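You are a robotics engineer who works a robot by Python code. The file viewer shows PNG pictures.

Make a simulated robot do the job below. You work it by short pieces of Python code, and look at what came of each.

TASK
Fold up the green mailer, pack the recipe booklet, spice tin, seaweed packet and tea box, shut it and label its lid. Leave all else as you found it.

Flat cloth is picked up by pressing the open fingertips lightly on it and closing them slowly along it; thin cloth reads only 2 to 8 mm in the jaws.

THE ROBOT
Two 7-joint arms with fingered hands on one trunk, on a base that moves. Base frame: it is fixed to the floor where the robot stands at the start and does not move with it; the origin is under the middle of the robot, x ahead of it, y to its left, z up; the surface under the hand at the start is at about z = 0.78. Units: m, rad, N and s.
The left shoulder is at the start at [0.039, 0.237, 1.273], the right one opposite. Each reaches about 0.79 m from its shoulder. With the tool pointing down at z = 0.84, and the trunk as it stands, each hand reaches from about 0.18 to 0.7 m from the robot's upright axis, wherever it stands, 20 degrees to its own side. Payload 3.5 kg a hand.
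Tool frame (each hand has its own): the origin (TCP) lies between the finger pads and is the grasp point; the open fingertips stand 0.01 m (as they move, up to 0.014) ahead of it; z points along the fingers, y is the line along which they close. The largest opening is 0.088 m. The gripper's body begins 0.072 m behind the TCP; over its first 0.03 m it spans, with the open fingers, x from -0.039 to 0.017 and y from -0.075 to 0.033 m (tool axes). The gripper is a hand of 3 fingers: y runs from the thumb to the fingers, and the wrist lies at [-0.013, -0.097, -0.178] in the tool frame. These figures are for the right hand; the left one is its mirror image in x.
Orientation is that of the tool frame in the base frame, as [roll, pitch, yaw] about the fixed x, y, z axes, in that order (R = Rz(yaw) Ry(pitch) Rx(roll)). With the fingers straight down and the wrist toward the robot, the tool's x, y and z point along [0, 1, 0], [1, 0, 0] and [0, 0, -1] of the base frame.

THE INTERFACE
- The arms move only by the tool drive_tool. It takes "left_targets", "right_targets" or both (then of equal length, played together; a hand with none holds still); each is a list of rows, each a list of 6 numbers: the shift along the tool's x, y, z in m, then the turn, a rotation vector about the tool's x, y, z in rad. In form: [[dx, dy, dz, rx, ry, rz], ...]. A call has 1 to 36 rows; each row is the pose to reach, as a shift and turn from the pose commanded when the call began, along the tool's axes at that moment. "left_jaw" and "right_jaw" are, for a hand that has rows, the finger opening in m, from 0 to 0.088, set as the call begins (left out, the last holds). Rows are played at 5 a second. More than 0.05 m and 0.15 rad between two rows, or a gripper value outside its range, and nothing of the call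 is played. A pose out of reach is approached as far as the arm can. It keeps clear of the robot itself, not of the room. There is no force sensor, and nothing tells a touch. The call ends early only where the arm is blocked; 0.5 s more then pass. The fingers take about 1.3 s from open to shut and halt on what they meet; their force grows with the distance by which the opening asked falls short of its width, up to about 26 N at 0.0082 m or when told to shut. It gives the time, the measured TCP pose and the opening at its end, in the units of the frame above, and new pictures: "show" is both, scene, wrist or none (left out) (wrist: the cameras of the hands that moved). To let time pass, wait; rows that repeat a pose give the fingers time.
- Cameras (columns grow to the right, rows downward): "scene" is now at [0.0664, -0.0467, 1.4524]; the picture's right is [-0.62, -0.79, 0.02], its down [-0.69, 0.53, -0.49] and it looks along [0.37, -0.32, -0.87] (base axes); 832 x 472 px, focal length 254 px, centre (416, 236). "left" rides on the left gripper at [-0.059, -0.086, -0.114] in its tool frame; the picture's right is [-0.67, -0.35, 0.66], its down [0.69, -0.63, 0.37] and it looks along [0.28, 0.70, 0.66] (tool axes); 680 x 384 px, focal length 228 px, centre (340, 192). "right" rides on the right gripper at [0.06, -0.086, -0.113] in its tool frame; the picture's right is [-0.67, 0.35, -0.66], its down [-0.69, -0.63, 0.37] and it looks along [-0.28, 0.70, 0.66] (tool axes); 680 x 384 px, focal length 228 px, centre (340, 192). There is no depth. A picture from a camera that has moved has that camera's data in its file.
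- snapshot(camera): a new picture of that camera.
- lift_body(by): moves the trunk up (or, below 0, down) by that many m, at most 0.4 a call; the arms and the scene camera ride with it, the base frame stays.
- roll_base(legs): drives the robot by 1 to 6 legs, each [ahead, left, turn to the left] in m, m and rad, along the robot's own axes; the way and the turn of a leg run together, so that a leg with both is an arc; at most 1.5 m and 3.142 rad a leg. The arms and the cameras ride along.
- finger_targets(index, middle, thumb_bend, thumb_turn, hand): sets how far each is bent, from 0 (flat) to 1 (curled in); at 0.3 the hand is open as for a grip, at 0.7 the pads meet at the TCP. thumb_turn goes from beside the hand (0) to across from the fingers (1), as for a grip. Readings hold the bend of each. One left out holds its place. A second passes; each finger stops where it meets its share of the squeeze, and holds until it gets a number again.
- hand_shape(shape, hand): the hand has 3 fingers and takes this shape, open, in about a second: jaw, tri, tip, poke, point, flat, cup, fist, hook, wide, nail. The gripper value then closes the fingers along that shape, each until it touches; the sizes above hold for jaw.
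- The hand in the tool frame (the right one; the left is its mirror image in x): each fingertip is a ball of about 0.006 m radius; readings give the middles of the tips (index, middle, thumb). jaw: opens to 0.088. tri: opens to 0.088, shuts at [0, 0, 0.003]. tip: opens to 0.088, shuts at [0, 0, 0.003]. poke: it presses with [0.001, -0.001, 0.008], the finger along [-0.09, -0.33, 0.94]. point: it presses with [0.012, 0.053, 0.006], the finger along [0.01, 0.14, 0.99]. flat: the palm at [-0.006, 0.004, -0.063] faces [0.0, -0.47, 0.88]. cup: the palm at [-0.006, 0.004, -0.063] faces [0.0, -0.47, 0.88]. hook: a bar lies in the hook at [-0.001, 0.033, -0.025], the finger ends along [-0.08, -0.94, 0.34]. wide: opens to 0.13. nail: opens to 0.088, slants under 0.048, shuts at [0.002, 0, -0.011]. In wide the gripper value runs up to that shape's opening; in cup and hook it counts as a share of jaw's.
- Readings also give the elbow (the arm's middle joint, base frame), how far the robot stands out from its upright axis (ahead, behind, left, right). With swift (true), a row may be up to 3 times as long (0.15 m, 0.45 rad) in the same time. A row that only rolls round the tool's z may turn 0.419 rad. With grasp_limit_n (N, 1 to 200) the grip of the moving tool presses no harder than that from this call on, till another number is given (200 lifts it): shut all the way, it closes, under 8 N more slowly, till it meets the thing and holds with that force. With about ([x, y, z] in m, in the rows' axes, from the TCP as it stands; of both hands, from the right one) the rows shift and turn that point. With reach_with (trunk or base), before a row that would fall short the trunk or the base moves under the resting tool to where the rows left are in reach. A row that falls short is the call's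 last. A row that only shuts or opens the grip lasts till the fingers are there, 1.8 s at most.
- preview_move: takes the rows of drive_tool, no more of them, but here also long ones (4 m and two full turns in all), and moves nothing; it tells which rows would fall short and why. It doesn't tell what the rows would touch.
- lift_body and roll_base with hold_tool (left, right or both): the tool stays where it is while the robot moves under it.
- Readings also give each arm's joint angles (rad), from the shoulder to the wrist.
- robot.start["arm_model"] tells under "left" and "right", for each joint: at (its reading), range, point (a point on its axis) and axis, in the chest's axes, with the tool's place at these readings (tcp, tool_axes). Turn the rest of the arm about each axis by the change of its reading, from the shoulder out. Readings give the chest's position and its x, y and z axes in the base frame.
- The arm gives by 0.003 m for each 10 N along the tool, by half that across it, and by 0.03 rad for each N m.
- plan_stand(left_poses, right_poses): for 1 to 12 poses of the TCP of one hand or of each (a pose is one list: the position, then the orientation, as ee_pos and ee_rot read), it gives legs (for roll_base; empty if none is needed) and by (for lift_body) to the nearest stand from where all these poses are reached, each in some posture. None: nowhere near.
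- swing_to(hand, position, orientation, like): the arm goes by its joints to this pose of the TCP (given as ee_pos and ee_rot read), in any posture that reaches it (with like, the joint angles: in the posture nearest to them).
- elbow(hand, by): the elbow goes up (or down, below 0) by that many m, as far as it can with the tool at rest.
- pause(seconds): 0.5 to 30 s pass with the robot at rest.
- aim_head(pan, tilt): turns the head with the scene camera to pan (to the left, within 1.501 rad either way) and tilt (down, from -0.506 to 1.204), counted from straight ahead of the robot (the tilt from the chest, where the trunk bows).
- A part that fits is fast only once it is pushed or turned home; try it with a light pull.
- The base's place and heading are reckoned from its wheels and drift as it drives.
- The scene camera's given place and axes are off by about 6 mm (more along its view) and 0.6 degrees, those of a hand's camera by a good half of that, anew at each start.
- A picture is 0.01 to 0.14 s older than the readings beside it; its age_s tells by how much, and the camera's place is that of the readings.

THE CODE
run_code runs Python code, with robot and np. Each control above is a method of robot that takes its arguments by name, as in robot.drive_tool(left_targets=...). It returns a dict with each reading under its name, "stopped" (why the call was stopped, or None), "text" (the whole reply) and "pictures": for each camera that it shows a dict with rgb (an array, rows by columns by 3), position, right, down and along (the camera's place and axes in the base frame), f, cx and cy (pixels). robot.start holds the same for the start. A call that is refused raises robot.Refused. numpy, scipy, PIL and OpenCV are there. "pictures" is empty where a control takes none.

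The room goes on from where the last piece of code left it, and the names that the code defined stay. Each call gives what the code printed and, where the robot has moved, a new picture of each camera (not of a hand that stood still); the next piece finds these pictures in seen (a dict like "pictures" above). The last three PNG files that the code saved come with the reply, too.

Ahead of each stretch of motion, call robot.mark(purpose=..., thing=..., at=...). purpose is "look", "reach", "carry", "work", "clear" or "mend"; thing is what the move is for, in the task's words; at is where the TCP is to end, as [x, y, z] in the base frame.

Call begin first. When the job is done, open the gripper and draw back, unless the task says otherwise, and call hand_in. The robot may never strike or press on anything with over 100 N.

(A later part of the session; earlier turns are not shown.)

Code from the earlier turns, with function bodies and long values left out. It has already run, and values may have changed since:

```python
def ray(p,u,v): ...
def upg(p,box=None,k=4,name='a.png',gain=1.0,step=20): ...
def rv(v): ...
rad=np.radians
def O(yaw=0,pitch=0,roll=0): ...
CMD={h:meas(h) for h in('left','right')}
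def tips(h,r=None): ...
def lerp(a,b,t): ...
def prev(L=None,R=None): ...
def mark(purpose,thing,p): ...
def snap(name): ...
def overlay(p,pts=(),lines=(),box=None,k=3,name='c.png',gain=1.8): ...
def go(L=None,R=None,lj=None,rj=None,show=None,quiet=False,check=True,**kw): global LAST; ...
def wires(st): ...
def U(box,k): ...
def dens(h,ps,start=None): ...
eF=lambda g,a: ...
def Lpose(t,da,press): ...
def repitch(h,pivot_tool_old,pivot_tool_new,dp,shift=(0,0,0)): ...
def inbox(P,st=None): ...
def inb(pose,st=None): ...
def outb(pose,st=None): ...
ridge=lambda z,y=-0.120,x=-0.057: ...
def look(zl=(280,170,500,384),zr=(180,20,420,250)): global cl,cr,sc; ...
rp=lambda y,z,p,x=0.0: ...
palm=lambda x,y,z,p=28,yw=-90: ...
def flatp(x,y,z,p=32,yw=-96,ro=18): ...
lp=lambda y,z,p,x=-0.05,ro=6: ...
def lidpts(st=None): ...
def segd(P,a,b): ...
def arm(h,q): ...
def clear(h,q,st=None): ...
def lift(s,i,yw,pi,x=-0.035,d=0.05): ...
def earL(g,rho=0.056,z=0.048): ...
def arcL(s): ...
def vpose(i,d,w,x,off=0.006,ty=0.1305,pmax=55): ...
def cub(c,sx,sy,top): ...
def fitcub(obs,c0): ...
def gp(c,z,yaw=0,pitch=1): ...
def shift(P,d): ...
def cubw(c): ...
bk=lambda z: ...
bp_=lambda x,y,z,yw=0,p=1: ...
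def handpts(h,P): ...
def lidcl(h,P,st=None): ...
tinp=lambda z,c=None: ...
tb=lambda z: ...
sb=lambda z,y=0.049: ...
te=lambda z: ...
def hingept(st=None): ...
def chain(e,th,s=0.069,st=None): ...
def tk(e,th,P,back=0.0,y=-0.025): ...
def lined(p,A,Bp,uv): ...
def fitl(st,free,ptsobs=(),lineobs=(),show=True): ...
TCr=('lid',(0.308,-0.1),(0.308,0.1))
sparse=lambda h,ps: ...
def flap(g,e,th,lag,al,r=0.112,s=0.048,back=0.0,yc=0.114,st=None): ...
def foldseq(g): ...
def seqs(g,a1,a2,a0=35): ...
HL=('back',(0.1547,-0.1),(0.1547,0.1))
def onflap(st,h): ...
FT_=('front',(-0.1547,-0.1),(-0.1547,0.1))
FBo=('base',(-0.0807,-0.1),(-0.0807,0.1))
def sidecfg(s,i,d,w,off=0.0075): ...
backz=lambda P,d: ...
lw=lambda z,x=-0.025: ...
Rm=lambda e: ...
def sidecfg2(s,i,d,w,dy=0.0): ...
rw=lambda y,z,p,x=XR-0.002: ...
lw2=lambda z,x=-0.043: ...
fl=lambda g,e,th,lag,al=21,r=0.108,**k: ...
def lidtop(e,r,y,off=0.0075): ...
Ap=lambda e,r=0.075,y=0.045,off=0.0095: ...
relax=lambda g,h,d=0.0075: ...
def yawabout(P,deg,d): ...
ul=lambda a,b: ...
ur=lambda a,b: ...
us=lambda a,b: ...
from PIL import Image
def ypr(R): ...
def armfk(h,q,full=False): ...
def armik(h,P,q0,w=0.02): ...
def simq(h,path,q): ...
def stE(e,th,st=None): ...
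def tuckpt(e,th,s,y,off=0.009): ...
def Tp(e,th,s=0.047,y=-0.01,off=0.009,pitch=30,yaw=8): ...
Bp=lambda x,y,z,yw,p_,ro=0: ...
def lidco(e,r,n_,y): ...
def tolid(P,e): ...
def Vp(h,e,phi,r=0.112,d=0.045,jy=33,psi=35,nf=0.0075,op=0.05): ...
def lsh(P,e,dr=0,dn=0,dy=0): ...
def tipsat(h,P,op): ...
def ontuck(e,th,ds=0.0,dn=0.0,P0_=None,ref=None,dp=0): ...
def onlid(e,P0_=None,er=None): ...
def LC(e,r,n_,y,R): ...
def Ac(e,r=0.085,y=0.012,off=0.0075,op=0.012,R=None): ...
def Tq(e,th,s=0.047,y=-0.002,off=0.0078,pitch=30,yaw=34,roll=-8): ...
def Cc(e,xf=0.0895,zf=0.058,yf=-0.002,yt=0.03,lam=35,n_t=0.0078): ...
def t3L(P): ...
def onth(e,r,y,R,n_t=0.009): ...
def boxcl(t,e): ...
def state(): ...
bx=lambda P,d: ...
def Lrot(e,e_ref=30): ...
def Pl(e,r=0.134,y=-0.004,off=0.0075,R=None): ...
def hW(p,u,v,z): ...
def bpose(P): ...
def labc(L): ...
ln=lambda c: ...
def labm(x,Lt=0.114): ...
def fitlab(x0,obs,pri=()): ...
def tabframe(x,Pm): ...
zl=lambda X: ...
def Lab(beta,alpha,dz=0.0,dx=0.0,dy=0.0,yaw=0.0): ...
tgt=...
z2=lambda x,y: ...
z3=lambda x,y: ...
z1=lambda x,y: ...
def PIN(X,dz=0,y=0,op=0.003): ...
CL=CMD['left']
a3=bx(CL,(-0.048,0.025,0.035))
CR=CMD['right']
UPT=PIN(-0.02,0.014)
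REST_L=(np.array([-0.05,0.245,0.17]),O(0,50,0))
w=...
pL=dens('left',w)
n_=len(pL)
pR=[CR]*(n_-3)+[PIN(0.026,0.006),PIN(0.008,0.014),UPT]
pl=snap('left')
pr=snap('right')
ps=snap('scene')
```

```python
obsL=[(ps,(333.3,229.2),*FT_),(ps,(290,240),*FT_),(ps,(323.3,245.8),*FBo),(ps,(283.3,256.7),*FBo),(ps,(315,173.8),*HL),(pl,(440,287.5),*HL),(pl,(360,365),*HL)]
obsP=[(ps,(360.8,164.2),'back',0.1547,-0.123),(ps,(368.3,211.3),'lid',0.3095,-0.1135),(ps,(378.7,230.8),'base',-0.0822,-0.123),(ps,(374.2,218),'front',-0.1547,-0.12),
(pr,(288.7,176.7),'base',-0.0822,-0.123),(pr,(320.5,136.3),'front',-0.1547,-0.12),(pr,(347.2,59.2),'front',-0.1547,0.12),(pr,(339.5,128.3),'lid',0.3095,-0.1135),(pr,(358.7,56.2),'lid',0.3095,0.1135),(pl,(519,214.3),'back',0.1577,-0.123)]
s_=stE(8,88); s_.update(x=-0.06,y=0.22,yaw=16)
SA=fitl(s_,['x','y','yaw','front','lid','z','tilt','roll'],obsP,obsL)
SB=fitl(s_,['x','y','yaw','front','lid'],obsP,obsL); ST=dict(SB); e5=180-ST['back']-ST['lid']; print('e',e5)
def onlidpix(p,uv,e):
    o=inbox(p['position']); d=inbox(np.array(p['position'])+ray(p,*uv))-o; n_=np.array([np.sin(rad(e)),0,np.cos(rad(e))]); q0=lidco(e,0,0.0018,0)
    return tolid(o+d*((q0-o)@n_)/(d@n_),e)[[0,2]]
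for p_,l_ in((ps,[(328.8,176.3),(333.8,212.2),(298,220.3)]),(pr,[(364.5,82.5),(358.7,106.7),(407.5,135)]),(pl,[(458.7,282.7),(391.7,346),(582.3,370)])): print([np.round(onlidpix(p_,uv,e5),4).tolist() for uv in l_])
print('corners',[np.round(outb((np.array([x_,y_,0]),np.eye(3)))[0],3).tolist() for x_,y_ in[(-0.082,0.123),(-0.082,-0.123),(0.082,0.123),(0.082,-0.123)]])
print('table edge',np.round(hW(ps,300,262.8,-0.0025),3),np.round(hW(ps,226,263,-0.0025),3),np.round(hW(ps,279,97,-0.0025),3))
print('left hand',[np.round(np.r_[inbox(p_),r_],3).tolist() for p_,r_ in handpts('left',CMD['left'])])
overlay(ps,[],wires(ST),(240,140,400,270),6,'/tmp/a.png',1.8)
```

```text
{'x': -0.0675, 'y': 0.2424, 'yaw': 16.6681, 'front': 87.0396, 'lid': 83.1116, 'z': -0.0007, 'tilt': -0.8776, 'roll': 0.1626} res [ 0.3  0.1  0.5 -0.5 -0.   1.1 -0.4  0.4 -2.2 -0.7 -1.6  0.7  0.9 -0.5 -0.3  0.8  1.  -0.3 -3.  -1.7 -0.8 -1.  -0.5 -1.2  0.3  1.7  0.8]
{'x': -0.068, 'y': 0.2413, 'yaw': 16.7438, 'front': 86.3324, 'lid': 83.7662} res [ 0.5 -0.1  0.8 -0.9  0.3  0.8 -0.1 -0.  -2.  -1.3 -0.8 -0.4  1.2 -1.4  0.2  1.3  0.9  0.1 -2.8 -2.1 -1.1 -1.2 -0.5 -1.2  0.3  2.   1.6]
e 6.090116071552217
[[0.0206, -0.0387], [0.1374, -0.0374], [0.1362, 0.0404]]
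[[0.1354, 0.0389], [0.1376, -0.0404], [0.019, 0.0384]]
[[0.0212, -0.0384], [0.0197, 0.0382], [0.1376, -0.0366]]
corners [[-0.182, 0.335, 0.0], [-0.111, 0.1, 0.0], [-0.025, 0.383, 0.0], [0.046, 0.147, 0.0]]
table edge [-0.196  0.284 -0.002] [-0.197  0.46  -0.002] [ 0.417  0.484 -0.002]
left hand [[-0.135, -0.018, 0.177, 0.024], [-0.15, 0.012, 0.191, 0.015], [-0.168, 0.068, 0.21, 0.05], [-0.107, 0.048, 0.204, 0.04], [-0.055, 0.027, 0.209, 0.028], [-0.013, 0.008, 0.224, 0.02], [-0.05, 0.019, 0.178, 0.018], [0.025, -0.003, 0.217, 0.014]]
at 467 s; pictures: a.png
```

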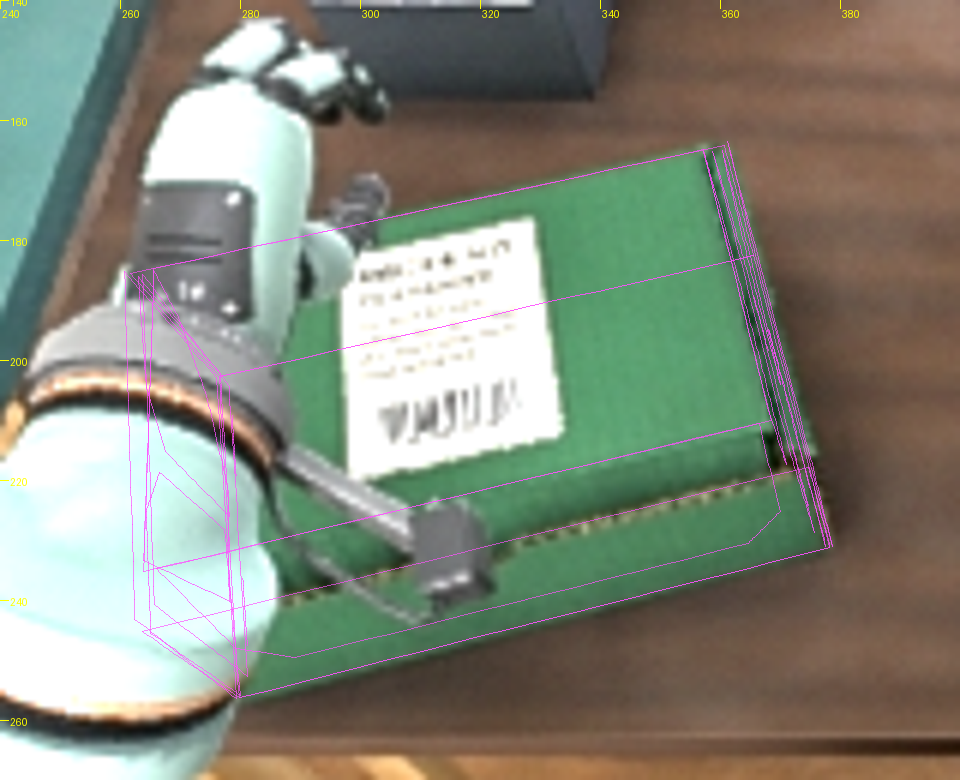

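```python
RQ=O(0,3,0); OPQ=0.062
def PQ(dz,X=0.002,y=0.0):
    t3=tipsat('left',(np.zeros(3),RQ),OPQ); th=t3[2].copy(); th[2]+=0.0012
    return outb((np.array([X-0.0377,y,zl(-0.036)+0.0065+dz])-th,RQ))
C=CMD['left']
w=[(outb((np.array([0.008,0,0.14]),RQ))[0],lerp(C,PQ(0),0.7)[1]),PQ(0.026),PQ(0.014),PQ(0.007),PQ(0.001)]
pL=dens('left',w)
CR=CMD['right']; REST_R=(np.array([-0.04,-0.20,0.17]),O(45,20,5))
pR=dens('right',[shift(CR,(0,-0.03,0.035)),REST_R]); pR=pR+[pR[-1]]*(len(pL)-len(pR))
print(len(pL),prev(L=pL,R=pR).split('\n')[0])
for P in pL: print(np.round(inbox(tipsat('left',P,OPQ)),3).tolist(),round(float(min(p_[2]-r_ for p_,r_ in handpts('left',P))),3))
```

```text
10 every row is in reach
[[0.044, -0.013, 0.187], [0.047, 0.0, 0.187], [-0.008, 0.005, 0.136]] 0.162
[[0.045, -0.012, 0.178], [0.048, 0.002, 0.177], [-0.013, 0.004, 0.133]] 0.164
[[0.045, -0.011, 0.168], [0.047, 0.003, 0.168], [-0.018, 0.004, 0.13]] 0.166
[[0.045, -0.009, 0.158], [0.047, 0.004, 0.158], [-0.023, 0.003, 0.128]] 0.167
[[0.044, -0.008, 0.148], [0.046, 0.006, 0.147], [-0.027, 0.003, 0.126]] 0.162
[[0.042, -0.007, 0.128], [0.043, 0.007, 0.128], [-0.032, 0.001, 0.115]] 0.143
[[0.039, -0.005, 0.109], [0.039, 0.009, 0.109], [-0.036, -0.0, 0.105]] 0.123
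[[0.039, -0.005, 0.097], [0.039, 0.009, 0.097], [-0.036, -0.0, 0.093]] 0.111
[[0.039, -0.005, 0.09], [0.039, 0.009, 0.09], [-0.036, -0.0, 0.086]] 0.104
[[0.039, -0.005, 0.084], [0.039, 0.009, 0.084], [-0.036, -0.0, 0.08]] 0.098
at 467 s; pictures: scene
```

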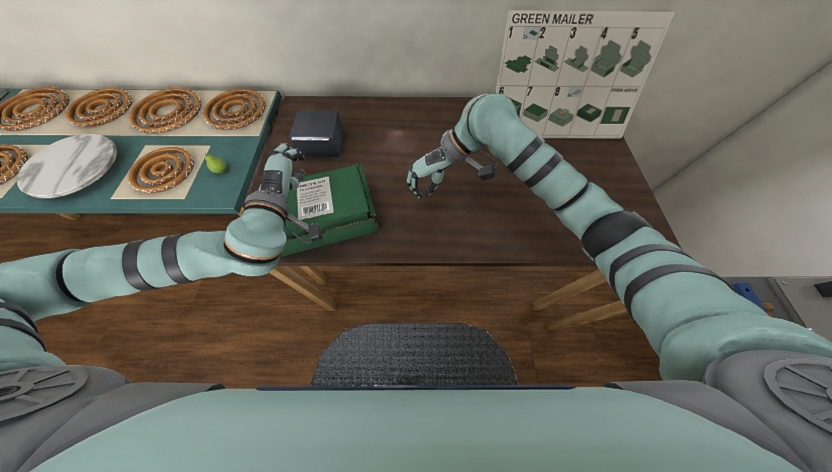

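```python
mark('mend','mailer lid and label',pL[-1][0])
go(L=pL,lj=OPQ)
print(np.round(inbox(tips('left')),4).tolist())
pl=snap('left'); pr=snap('right'); ps=snap('scene')
s_=stE(-1,84)
overlay(pr,[],wires(s_),(280,40,430,210),6,'/tmp/a.png',1.8)
```

```text
NOTE ["left joints allow a turn about the tool's z of: [5.411, -0.524]"]
t 469.8
left tcp [-0.0682  0.24    0.0874] err mm [-1.7 -1.7  2.2] rot [-0.2 -0.1 -0.2] open 0.0622 jaw [0.42, 0.42, 0.42, 0.99]
   tipsW [[-0.0309, 0.2454, 0.0843], [-0.0362, 0.2603, 0.0874], [-0.1045, 0.2291, 0.0839]] tool [[-0.0055, 0.037, 0.0051], [0.0103, 0.0364, 0.0019], [-0.0001, -0.0381, 0.0015]] q [0.789, 1.072, -0.92, 2.192, 1.026, -1.827, 2.068]
[[0.0367, -0.0067, 0.0843], [0.0359, 0.0091, 0.0874], [-0.0385, -0.0011, 0.0839]]
at 470 s; pictures: scene, left, a.png
```

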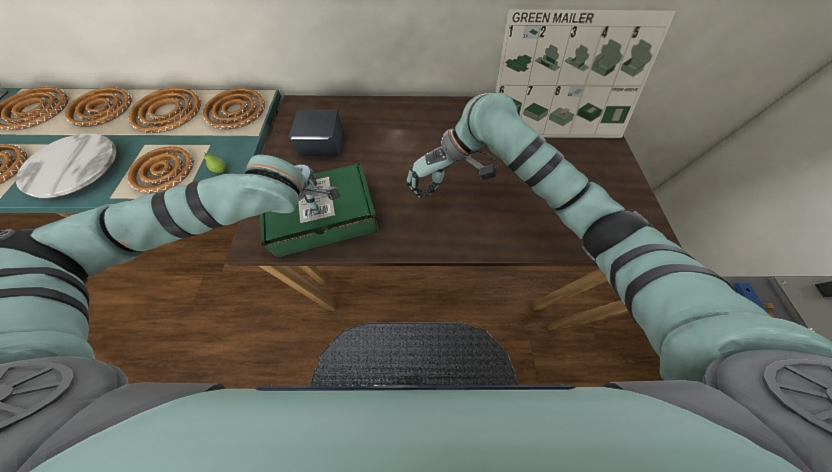

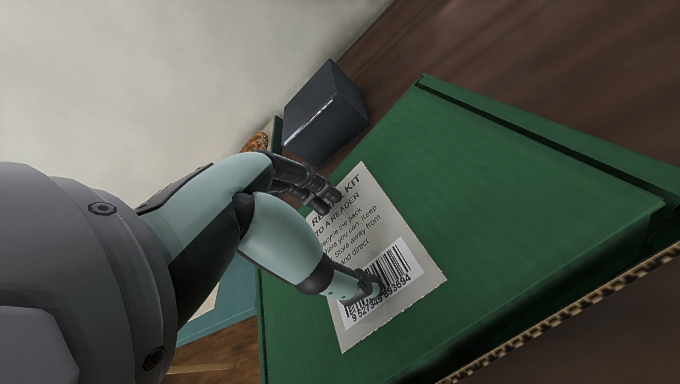

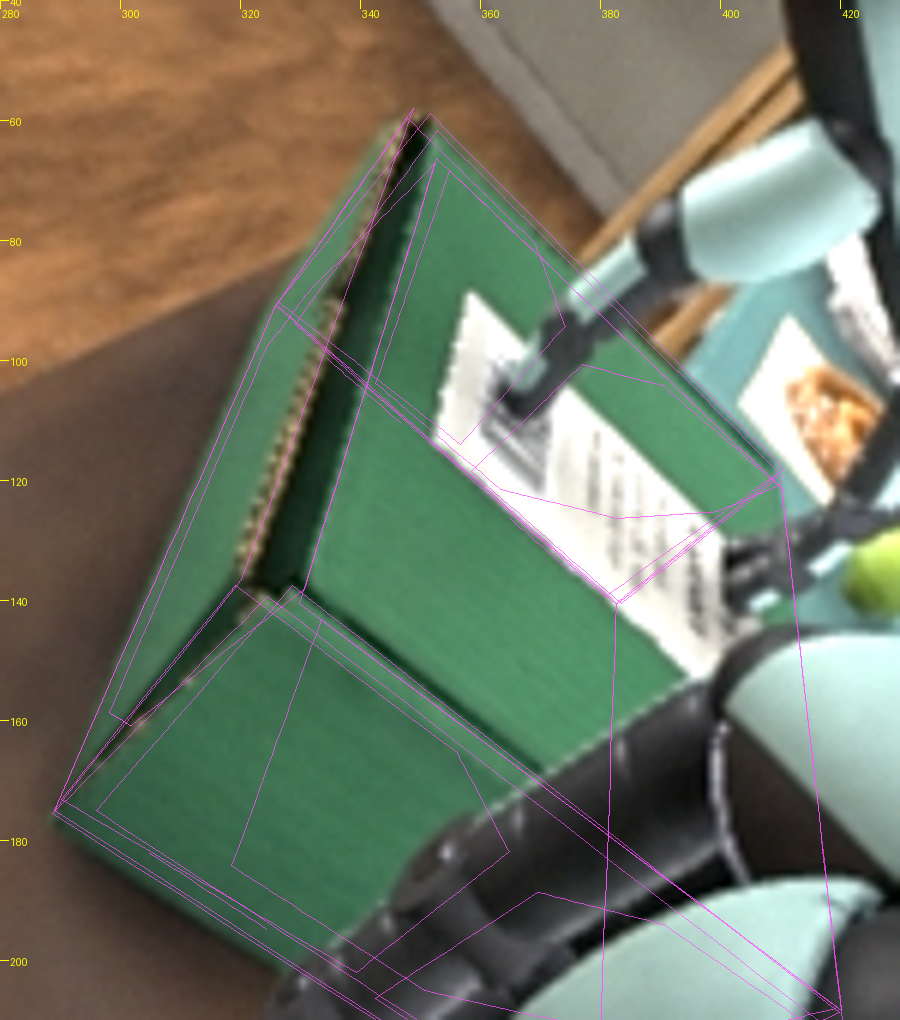

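```python
mark('work','label',PQ(-0.008)[0])
go(L=[PQ(-0.003),PQ(-0.008),PQ(-0.008)])
print(np.round(inbox(tips('left')),4).tolist())
pl=snap('left'); pr=snap('right'); ps=snap('scene')
overlay(pr,[],wires(s_),(280,40,430,210),6,'/tmp/a.png',1.8)
upg(pl,(280,140,480,370),4.5,'/tmp/b.png',1.3,20)
```

```text
NOTE ["left joints allow a turn about the tool's z of: [5.411, -0.524]"]
t 470.7
left tcp [-0.0673  0.2396  0.0832] err mm [-0.8 -2.1  7. ] rot [-0.4  0.3 -0.1] open 0.0611 jaw [0.42, 0.42, 0.43, 0.99]
   tipsW [[-0.0301, 0.245, 0.0798], [-0.0354, 0.2599, 0.0829], [-0.1041, 0.2298, 0.0788]] tool [[-0.0055, 0.037, 0.0051], [0.0103, 0.0364, 0.0019], [0.0012, -0.0382, 0.0027]] q [0.782, 1.063, -0.923, 2.175, 1.014, -1.808, 2.056]
[[0.0373, -0.0073, 0.0798], [0.0366, 0.0085, 0.0829], [-0.0379, -0.0005, 0.0788]]
at 471 s; pictures: scene, left, a.png, b.png
```

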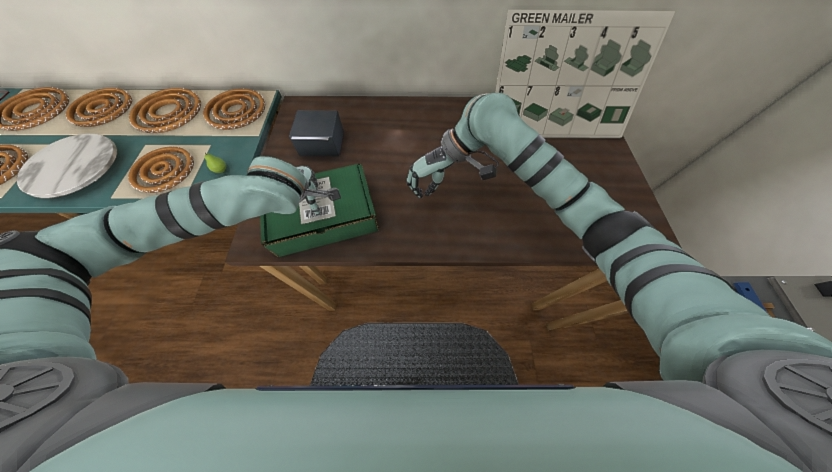

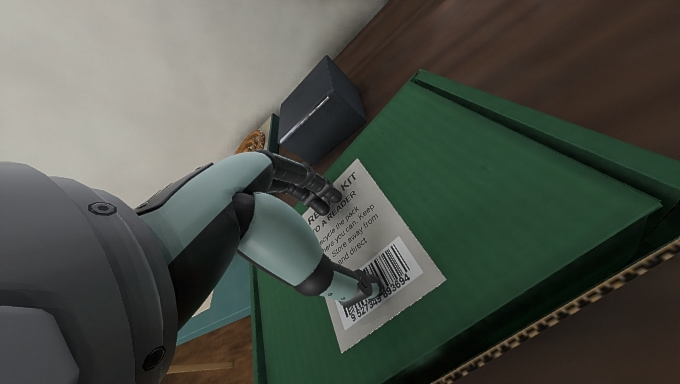

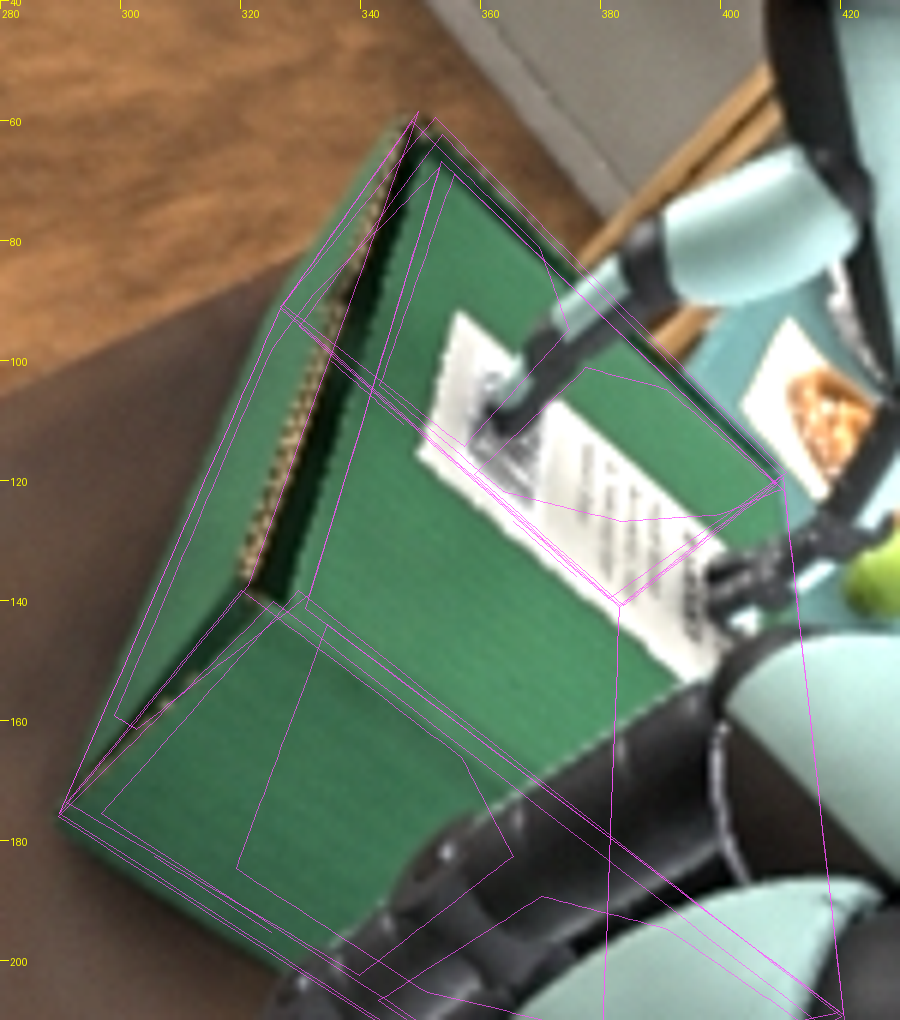

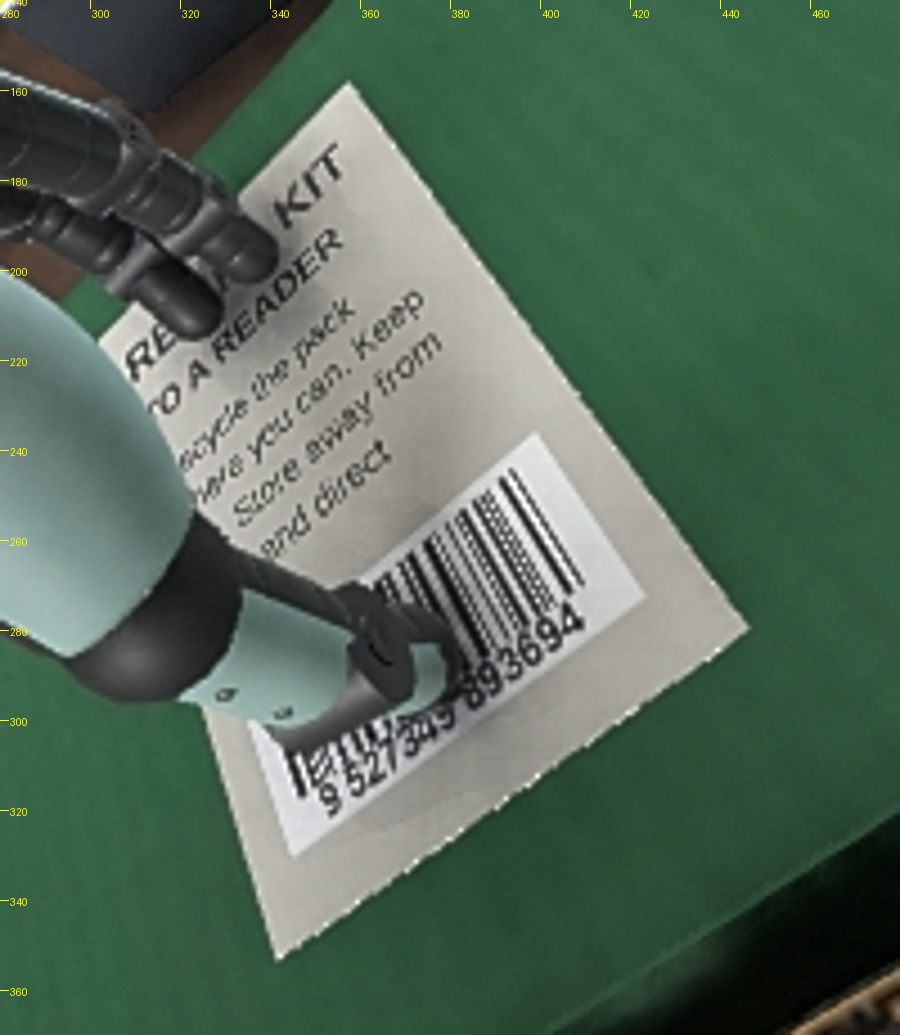

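```python
Pb=inb(CMD['left']); thb=Pb[0]+Pb[1]@np.array([0,-0.038,0.002]); Rr=rv([0,rad(3.2),0])
Pb2=(thb+np.array([0,0,0.0015])+Rr@(Pb[0]-thb),Rr@Pb[1]); print(np.round(tipsat('left',Pb2,OPQ),4).tolist())
def boxat(t):
    s=dict(ST); s.update(x=ST['x']*(1-t),y=ST['y']*(1-t),yaw=ST['yaw']*(1-t)); return s
ts=[0,0,0.03,0.09,0.19,0.31,0.44,0.57,0.70,0.82,0.92,0.98,1.0]
pL=[outb(Pb2,boxat(t)) for t in ts]
CR=CMD['right']; REST_R=(np.array([-0.05,-0.27,0.19]),O(35,25,0))
pR=dens('right',[shift(CR,(0,-0.035,0.03)),REST_R]); print(len(pR)); pR=pR+[pR[-1]]*(len(pL)-len(pR))
print(prev(L=pL,R=pR).split('\n')[0],[round(float(min(np.linalg.norm(a_-b_)-ra-rb for a_,ra in handpts('left',P) for b_,rb in handpts('right',Q))),3) for P,Q in zip(pL,pR)])
print([np.round(inbox(Q[0],boxat(t)),2).tolist() for Q,t in zip(pR,ts)])
```

```text
[[0.0392, -0.005, 0.072], [0.0392, 0.009, 0.072], [-0.0358, -0.0, 0.0722]]
9
every row is in reach [0.145, 0.173, 0.195, 0.212, 0.22, 0.224, 0.227, 0.231, 0.235, 0.208, 0.186, 0.173, 0.169]
[[-0.08, -0.28, 0.13], [-0.09, -0.3, 0.14], [-0.09, -0.32, 0.14], [-0.09, -0.34, 0.15], [-0.09, -0.34, 0.16], [-0.08, -0.34, 0.17], [-0.07, -0.34, 0.17], [-0.07, -0.34, 0.18], [-0.06, -0.34, 0.19], [-0.05, -0.31, 0.19], [-0.05, -0.29, 0.19], [-0.05, -0.27, 0.19], [-0.05, -0.27, 0.19]]
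at 471 s; pictures: scene
```

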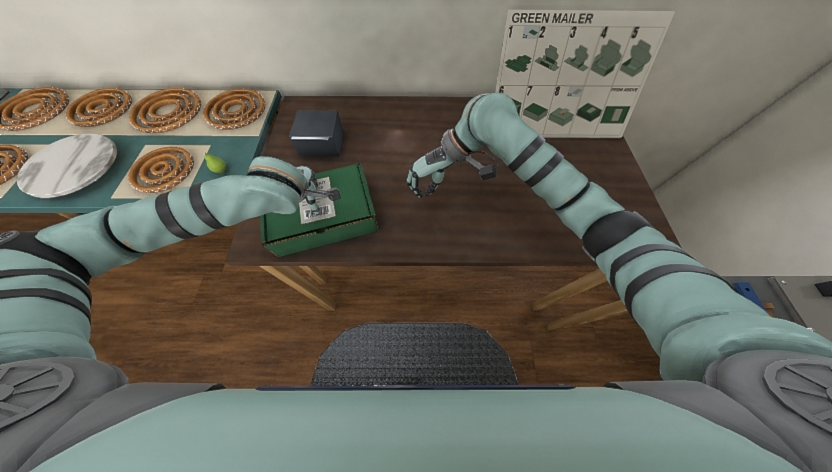

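```python
mark('mend','green mailer',pL[-1][0])
go(L=pL,R=pR,rj=0.07)
ST=boxat(1.0); ST['lid']=180-ST['back']+2
pl=snap('left'); pr=snap('right'); ps=snap('scene')
overlay(ps,[],wires(ST),(330,110,500,250),6,'/tmp/a.png',1.8)
```

```text
NOTE ["left joints allow a turn about the tool's z of: [2.269, -1.222]", "right joints allow a turn about the tool's z of: [2.094, -4.363]"]
t 474.5
left tcp [ 0.0023 -0.0014  0.0825] err mm [ 0.6 -1.4  6.9] rot [ 0.3 -1.   0.4] open 0.0631 jaw [0.42, 0.43, 0.4, 0.99]
   tipsW [[0.0397, -0.0049, 0.0802], [0.0385, 0.0074, 0.0796], [-0.0354, -0.0012, 0.0786]] tool [[-0.0038, 0.0373, 0.0028], [0.0086, 0.0362, 0.0034], [0.0004, -0.0378, 0.0034]] q [1.152, 0.382, -1.075, 1.576, 1.002, -1.792, 1.854]
right tcp [-0.0507 -0.2685  0.1917] err mm [-0.7  1.5  1.7] rot [-0.1  0.  -0.1] open 0.0696 jaw [0.38, 0.39, 0.39, 0.99]
   tipsW [[-0.022, -0.2427, 0.2063], [-0.014, -0.2539, 0.2065], [-0.0812, -0.2901, 0.1727]] tool [[0.0047, 0.0409, 0.0029], [-0.0091, 0.0411, 0.0028], [-0.0002, -0.0419, 0.0015]] q [0.218, 0.869, 0.126, 2.112, 1.511, -1.185, 0.157]
at 475 s; pictures: scene, right, left, a.png
```

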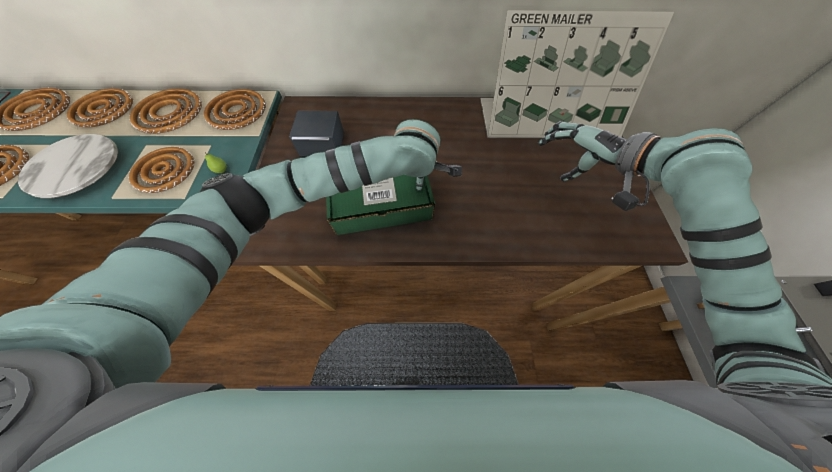

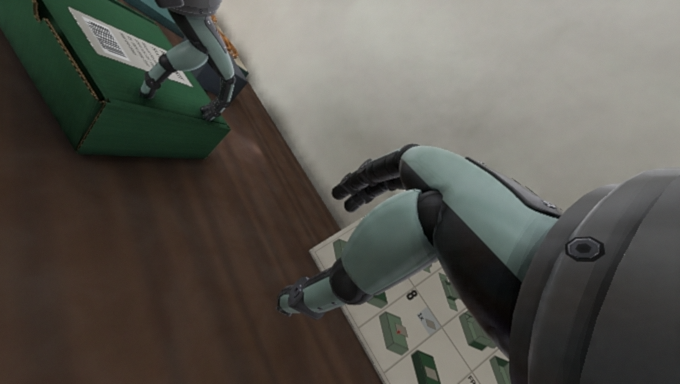

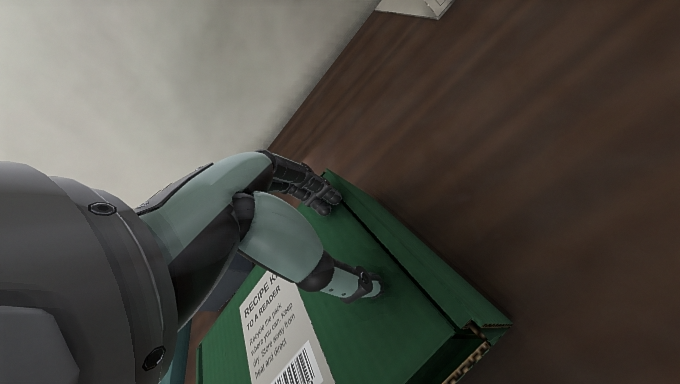

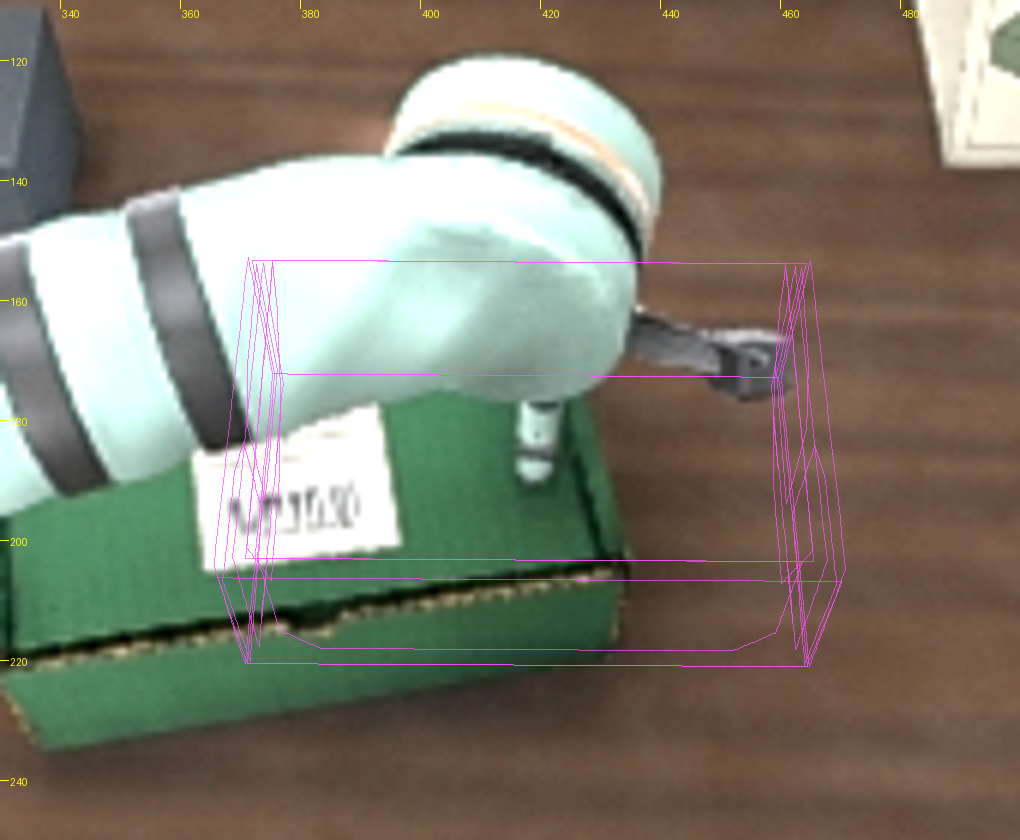

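```python
C=CMD['left']; UP=shift(C,(0,0.002,0.045))
mark('clear','green mailer',UP[0])
go(L=[shift(C,(0,0.001,0.008)),shift(C,(0,0.002,0.022)),UP])
pl=snap('left'); pr=snap('right'); ps=snap('scene')
upg(pr,(0,0,260,180),4,'/tmp/a.png',1.8,20)
```

```text
NOTE ["left joints allow a turn about the tool's z of: [2.443, -0.873]"]
t 476.3
left tcp [0.0023 0.0007 0.1231] err mm [ 0.6 -1.3  2.5] rot [-0.1 -0.1  0. ] open 0.0641 jaw [0.42, 0.41, 0.4, 0.99]
   tipsW [[0.0401, -0.0046, 0.1196], [0.0397, 0.0097, 0.1207], [-0.0355, 0.0011, 0.1198]] tool [[-0.0053, 0.0378, 0.0034], [0.009, 0.0374, 0.0023], [0.0004, -0.0378, 0.0034]] q [1.197, 0.407, -1.009, 1.634, 1.129, -1.908, 1.871]
at 476 s; pictures: scene, left, a.png
```

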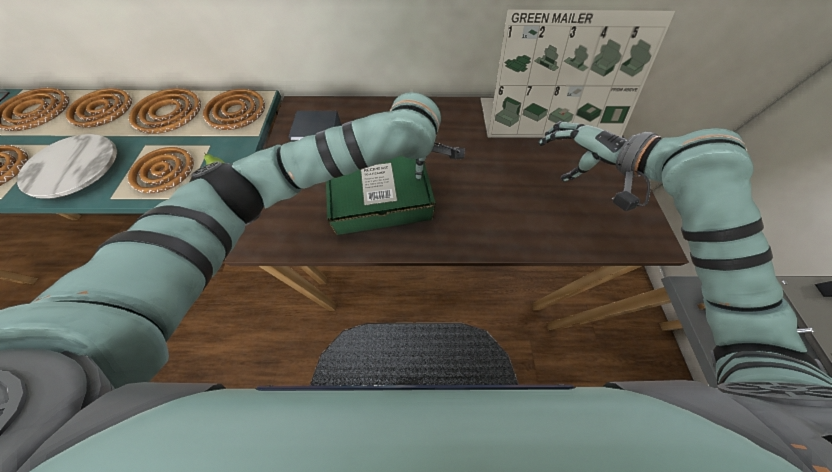

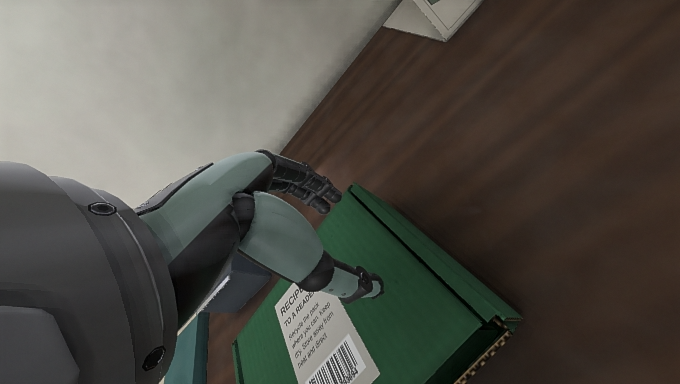

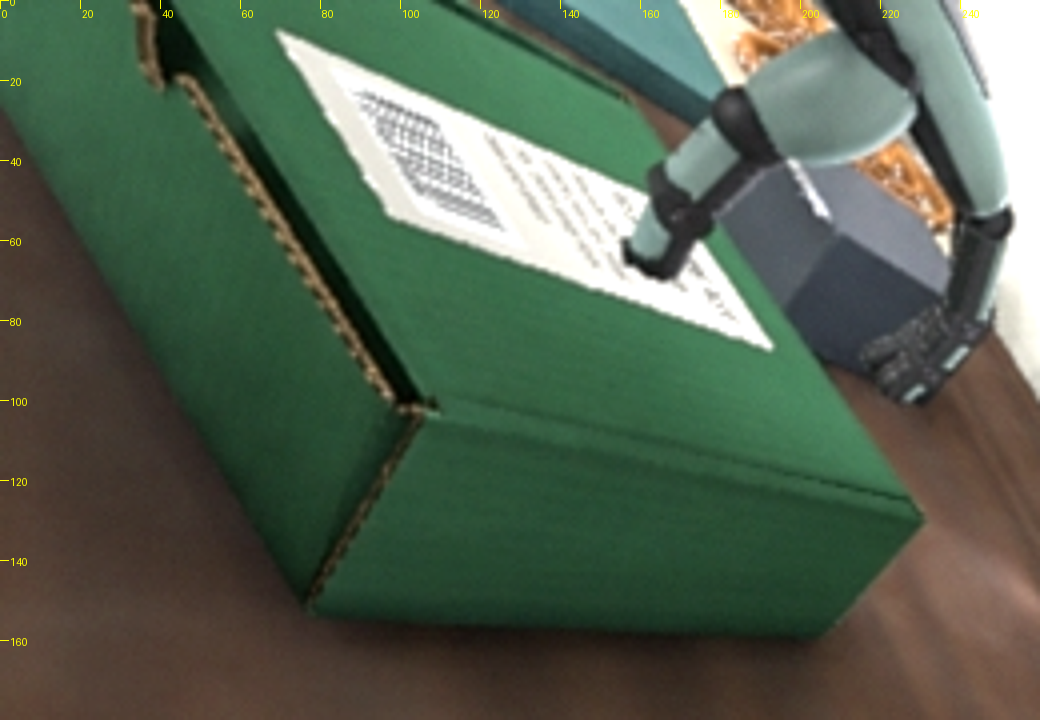

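```python
C=CMD['left']; REST_L=(np.array([-0.03,0.33,0.21]),O(-25,22,0))
pL=dens('left',[(np.array([0.0,0.05,0.17]),lerp(C,REST_L,0.15)[1]),REST_L])
print(prev(L=pL).split('\n')[0])
mark('clear','green mailer',REST_L[0])
go(L=pL,lj=0.08)
pl=snap('left'); pr=snap('right'); ps=snap('scene')
upg(ps,(280,95,460,250),6,'/tmp/a.png',1.5,10)
upg(pr,(0,0,260,180),4,'/tmp/b.png',1.8,20)
```

```text
every row is in reach
NOTE ["left joints allow a turn about the tool's z of: [0.0, 0.0]"]
t 478.6
left tcp [-0.0294  0.3297  0.2109] err mm [ 0.6 -0.3  0.9] rot [-0.2 -0.1 -0.1] open 0.0799 jaw [0.34, 0.34, 0.33, 0.98]
   tipsW [[0.0076, 0.3065, 0.2241], [0.0142, 0.3198, 0.2251], [-0.067, 0.3473, 0.1915]] tool [[-0.0054, 0.0451, 0.0042], [0.0095, 0.0458, 0.0033], [0.0, -0.0458, 0.0023]] q [0.478, 1.641, -0.51, 2.07, 1.272, -0.436, 0.567]
at 479 s; pictures: scene, left, a.png, b.png
```

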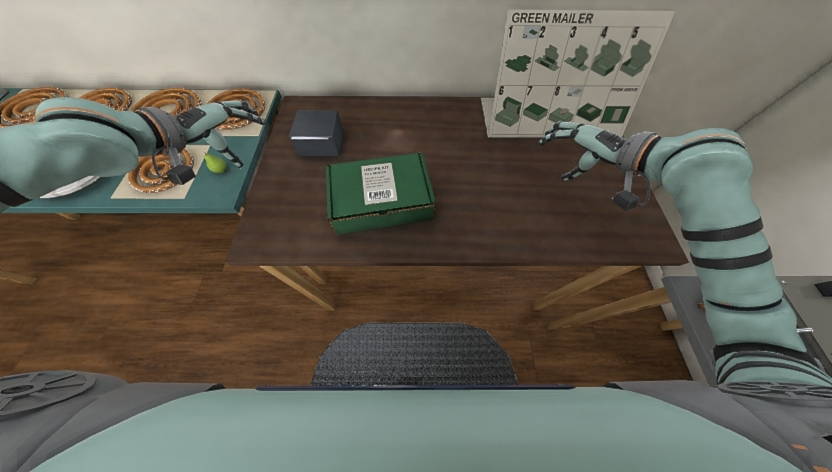

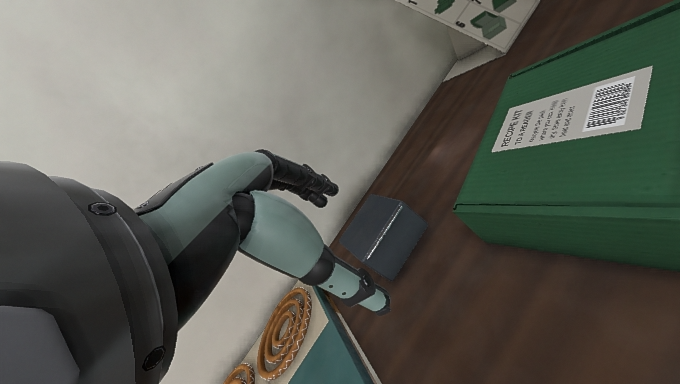

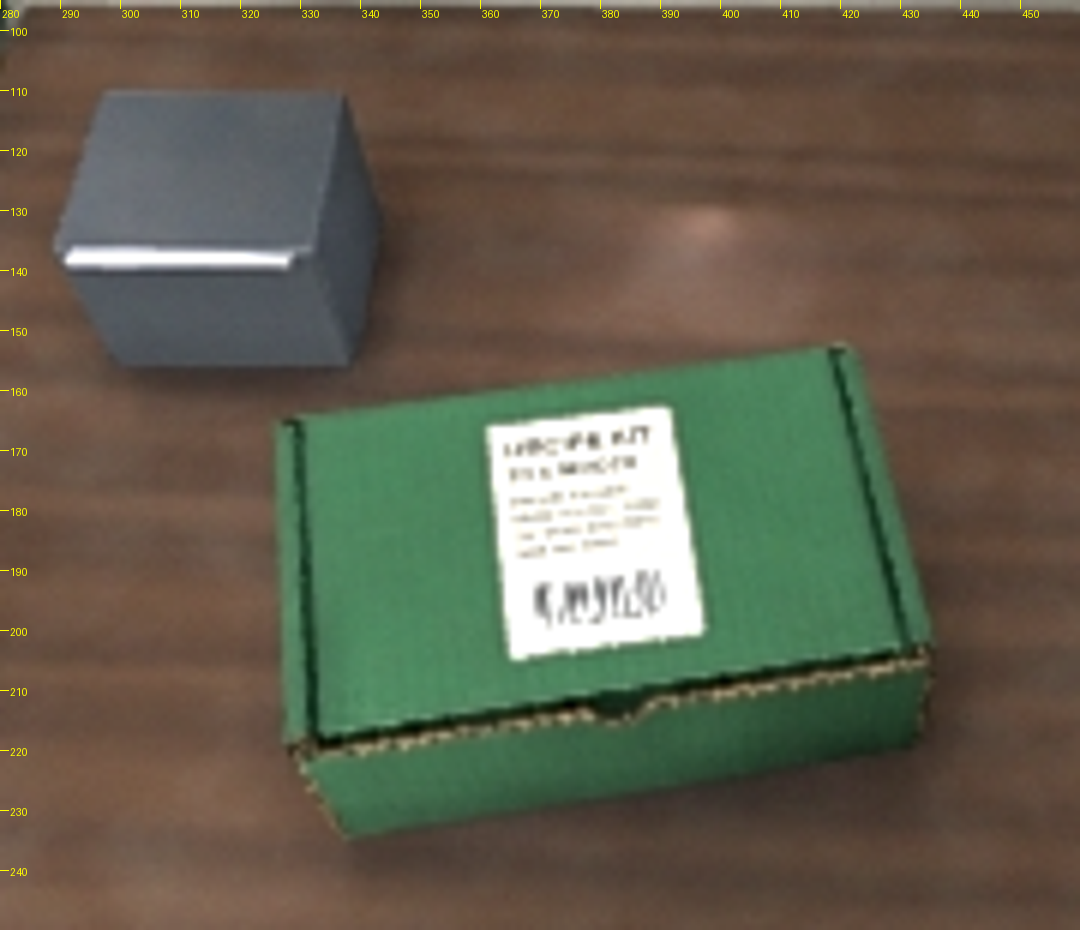

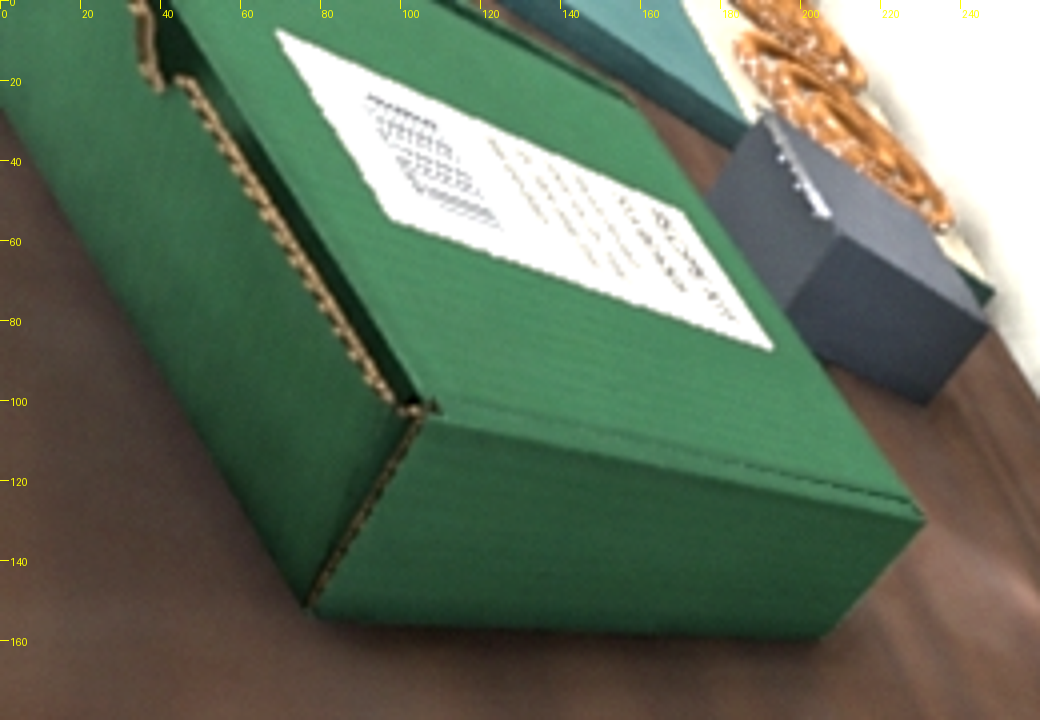

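```python
ps0=ps; pr0=pr
LAST=robot.pause(seconds=3)
pl=snap('left'); pr=snap('right'); ps=snap('scene')
z=lambda x,y:(280+x/6,95+y/6); zr=lambda x,y:(x/4,y/4)
obsP=[(ps,z(275,421),'back',0.1577,0.123),(ps,z(852,343),'back',0.1577,-0.123),(ps,z(345,838),'base',-0.0822,0.123),(ps,z(918,745),'base',-0.0822,-0.123),(ps,z(320,738),'lid',0.3095,0.1135),(ps,z(903,647),'lid',0.3095,-0.1135),
(pr,zr(305,612),'base',-0.0822,-0.123),(pr,zr(820,637),'base',0.0822,-0.123),(pr,zr(925,517),'back',0.1577,-0.123),(pr,zr(420,398),'lid',0.3095,-0.1135),(pl,(454,209),'back',0.1577,0.123)]
obsL=[(ps,z(450,732),*FT_),(ps,z(800,677),*FT_),(pr,zr(300,255),*FT_),(pr,zr(300,192),*TCr),(pr,zr(120,300),*FBo)]
s_=dict(ST); s_.update(x=-0.015,y=0.095,yaw=8)
ST=fitl(s_,['x','y','yaw','front','lid'],obsP,obsL); e6=180-ST['back']-ST['lid']; print('lid elevation',round(e6,1))
for p_,l_ in((ps,[z(486,425),z(671,405),z(707,633),z(510,661)]),(pr,[zr(684,210),zr(775,351),zr(388,216),zr(274,29)]),(pl,[(492,152),(509,109),(652,66),(641,129)])): print([np.round(onlidpix(p_,uv,e6),3).tolist() for uv in l_])
d=np.abs(pr['rgb'][:170,:240].astype(int)-pr0['rgb'][:170,:240].astype(int)).mean(); print('change in 3 s',round(d,2))
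overlay(pl,[],wires(ST),(430,0,680,290),3.4,'/tmp/a.png',1.6)
Image.fromarray(robot.start['pictures']['scene']['rgb']).save('/tmp/b.png')
Image.fromarray(ps['rgb']).save('/tmp/c.png')
```

```text
{'x': -0.0201, 'y': 0.0968, 'yaw': 11.0059, 'front': 86.9999, 'lid': 91.3396} res [ 0.5  0.1 -0.3  0.   0.4  0.8  0.3  0.8  0.4 -0.1  0.2 -0.1 -2.5 -0.7  1.5 -1.1  0.8 -1.2  2.1  1.1 -1.4 -0.1  0.5  0.5 -0.4  0.1  0.8]
lid elevation -1.5
[[0.016, 0.037], [0.019, -0.041], [0.136, -0.038], [0.135, 0.04]]
[[0.017, 0.037], [0.021, -0.042], [0.136, -0.04], [0.134, 0.036]]
[[0.02, 0.037], [0.021, -0.038], [0.135, -0.035], [0.134, 0.041]]
change in 3 s 3.37
at 482 s; pictures: scene, a.png, b.png, c.png
```

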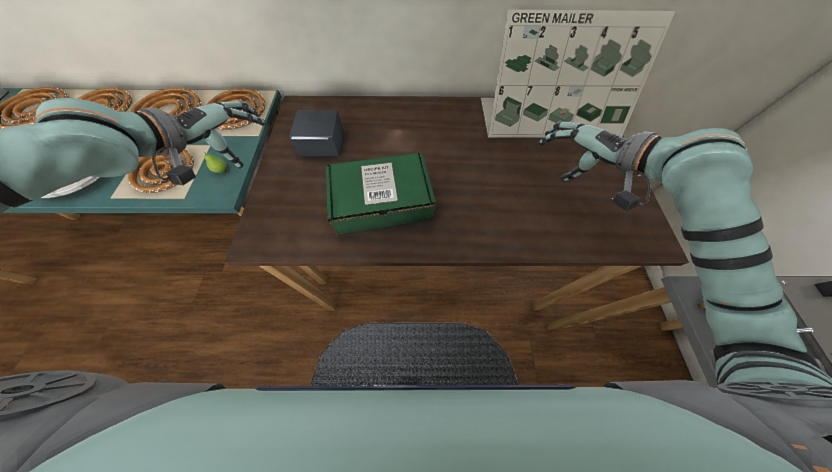

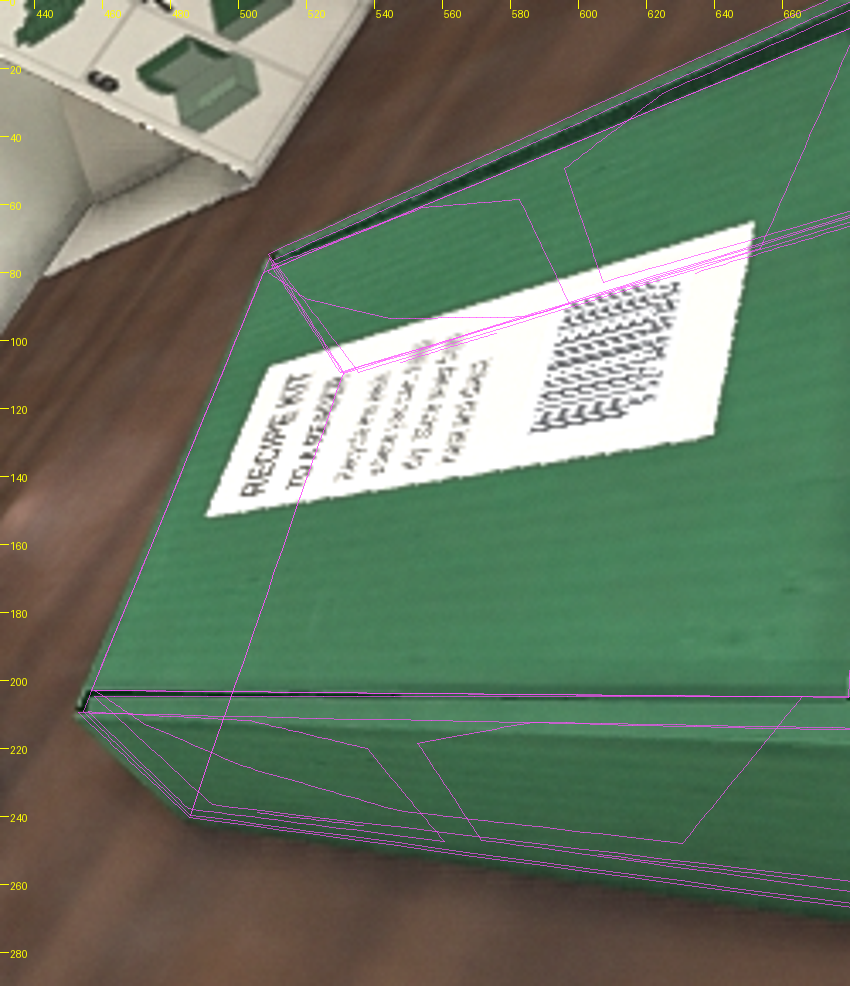

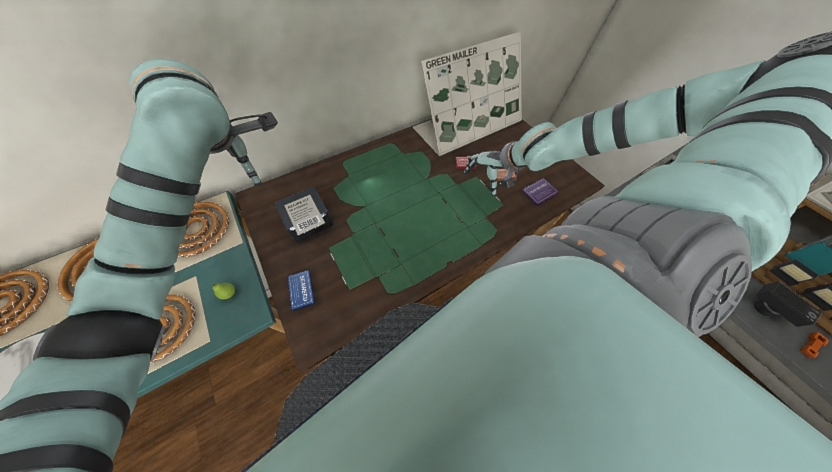

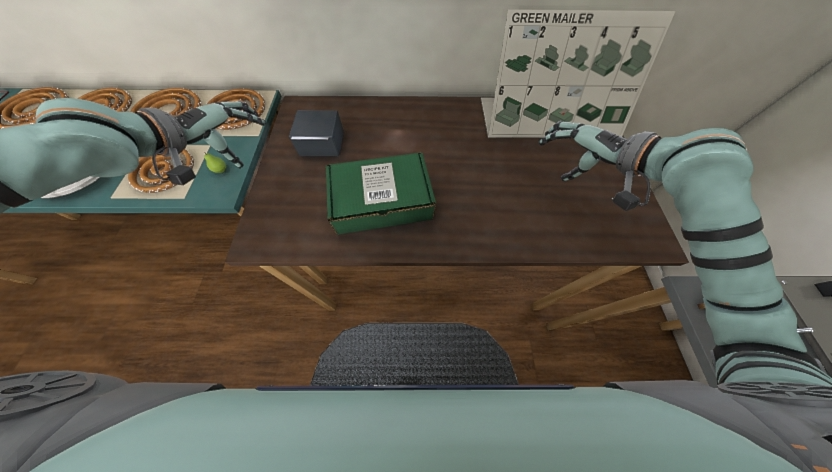

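Request:
hand_in()

```text
Handed in.
```

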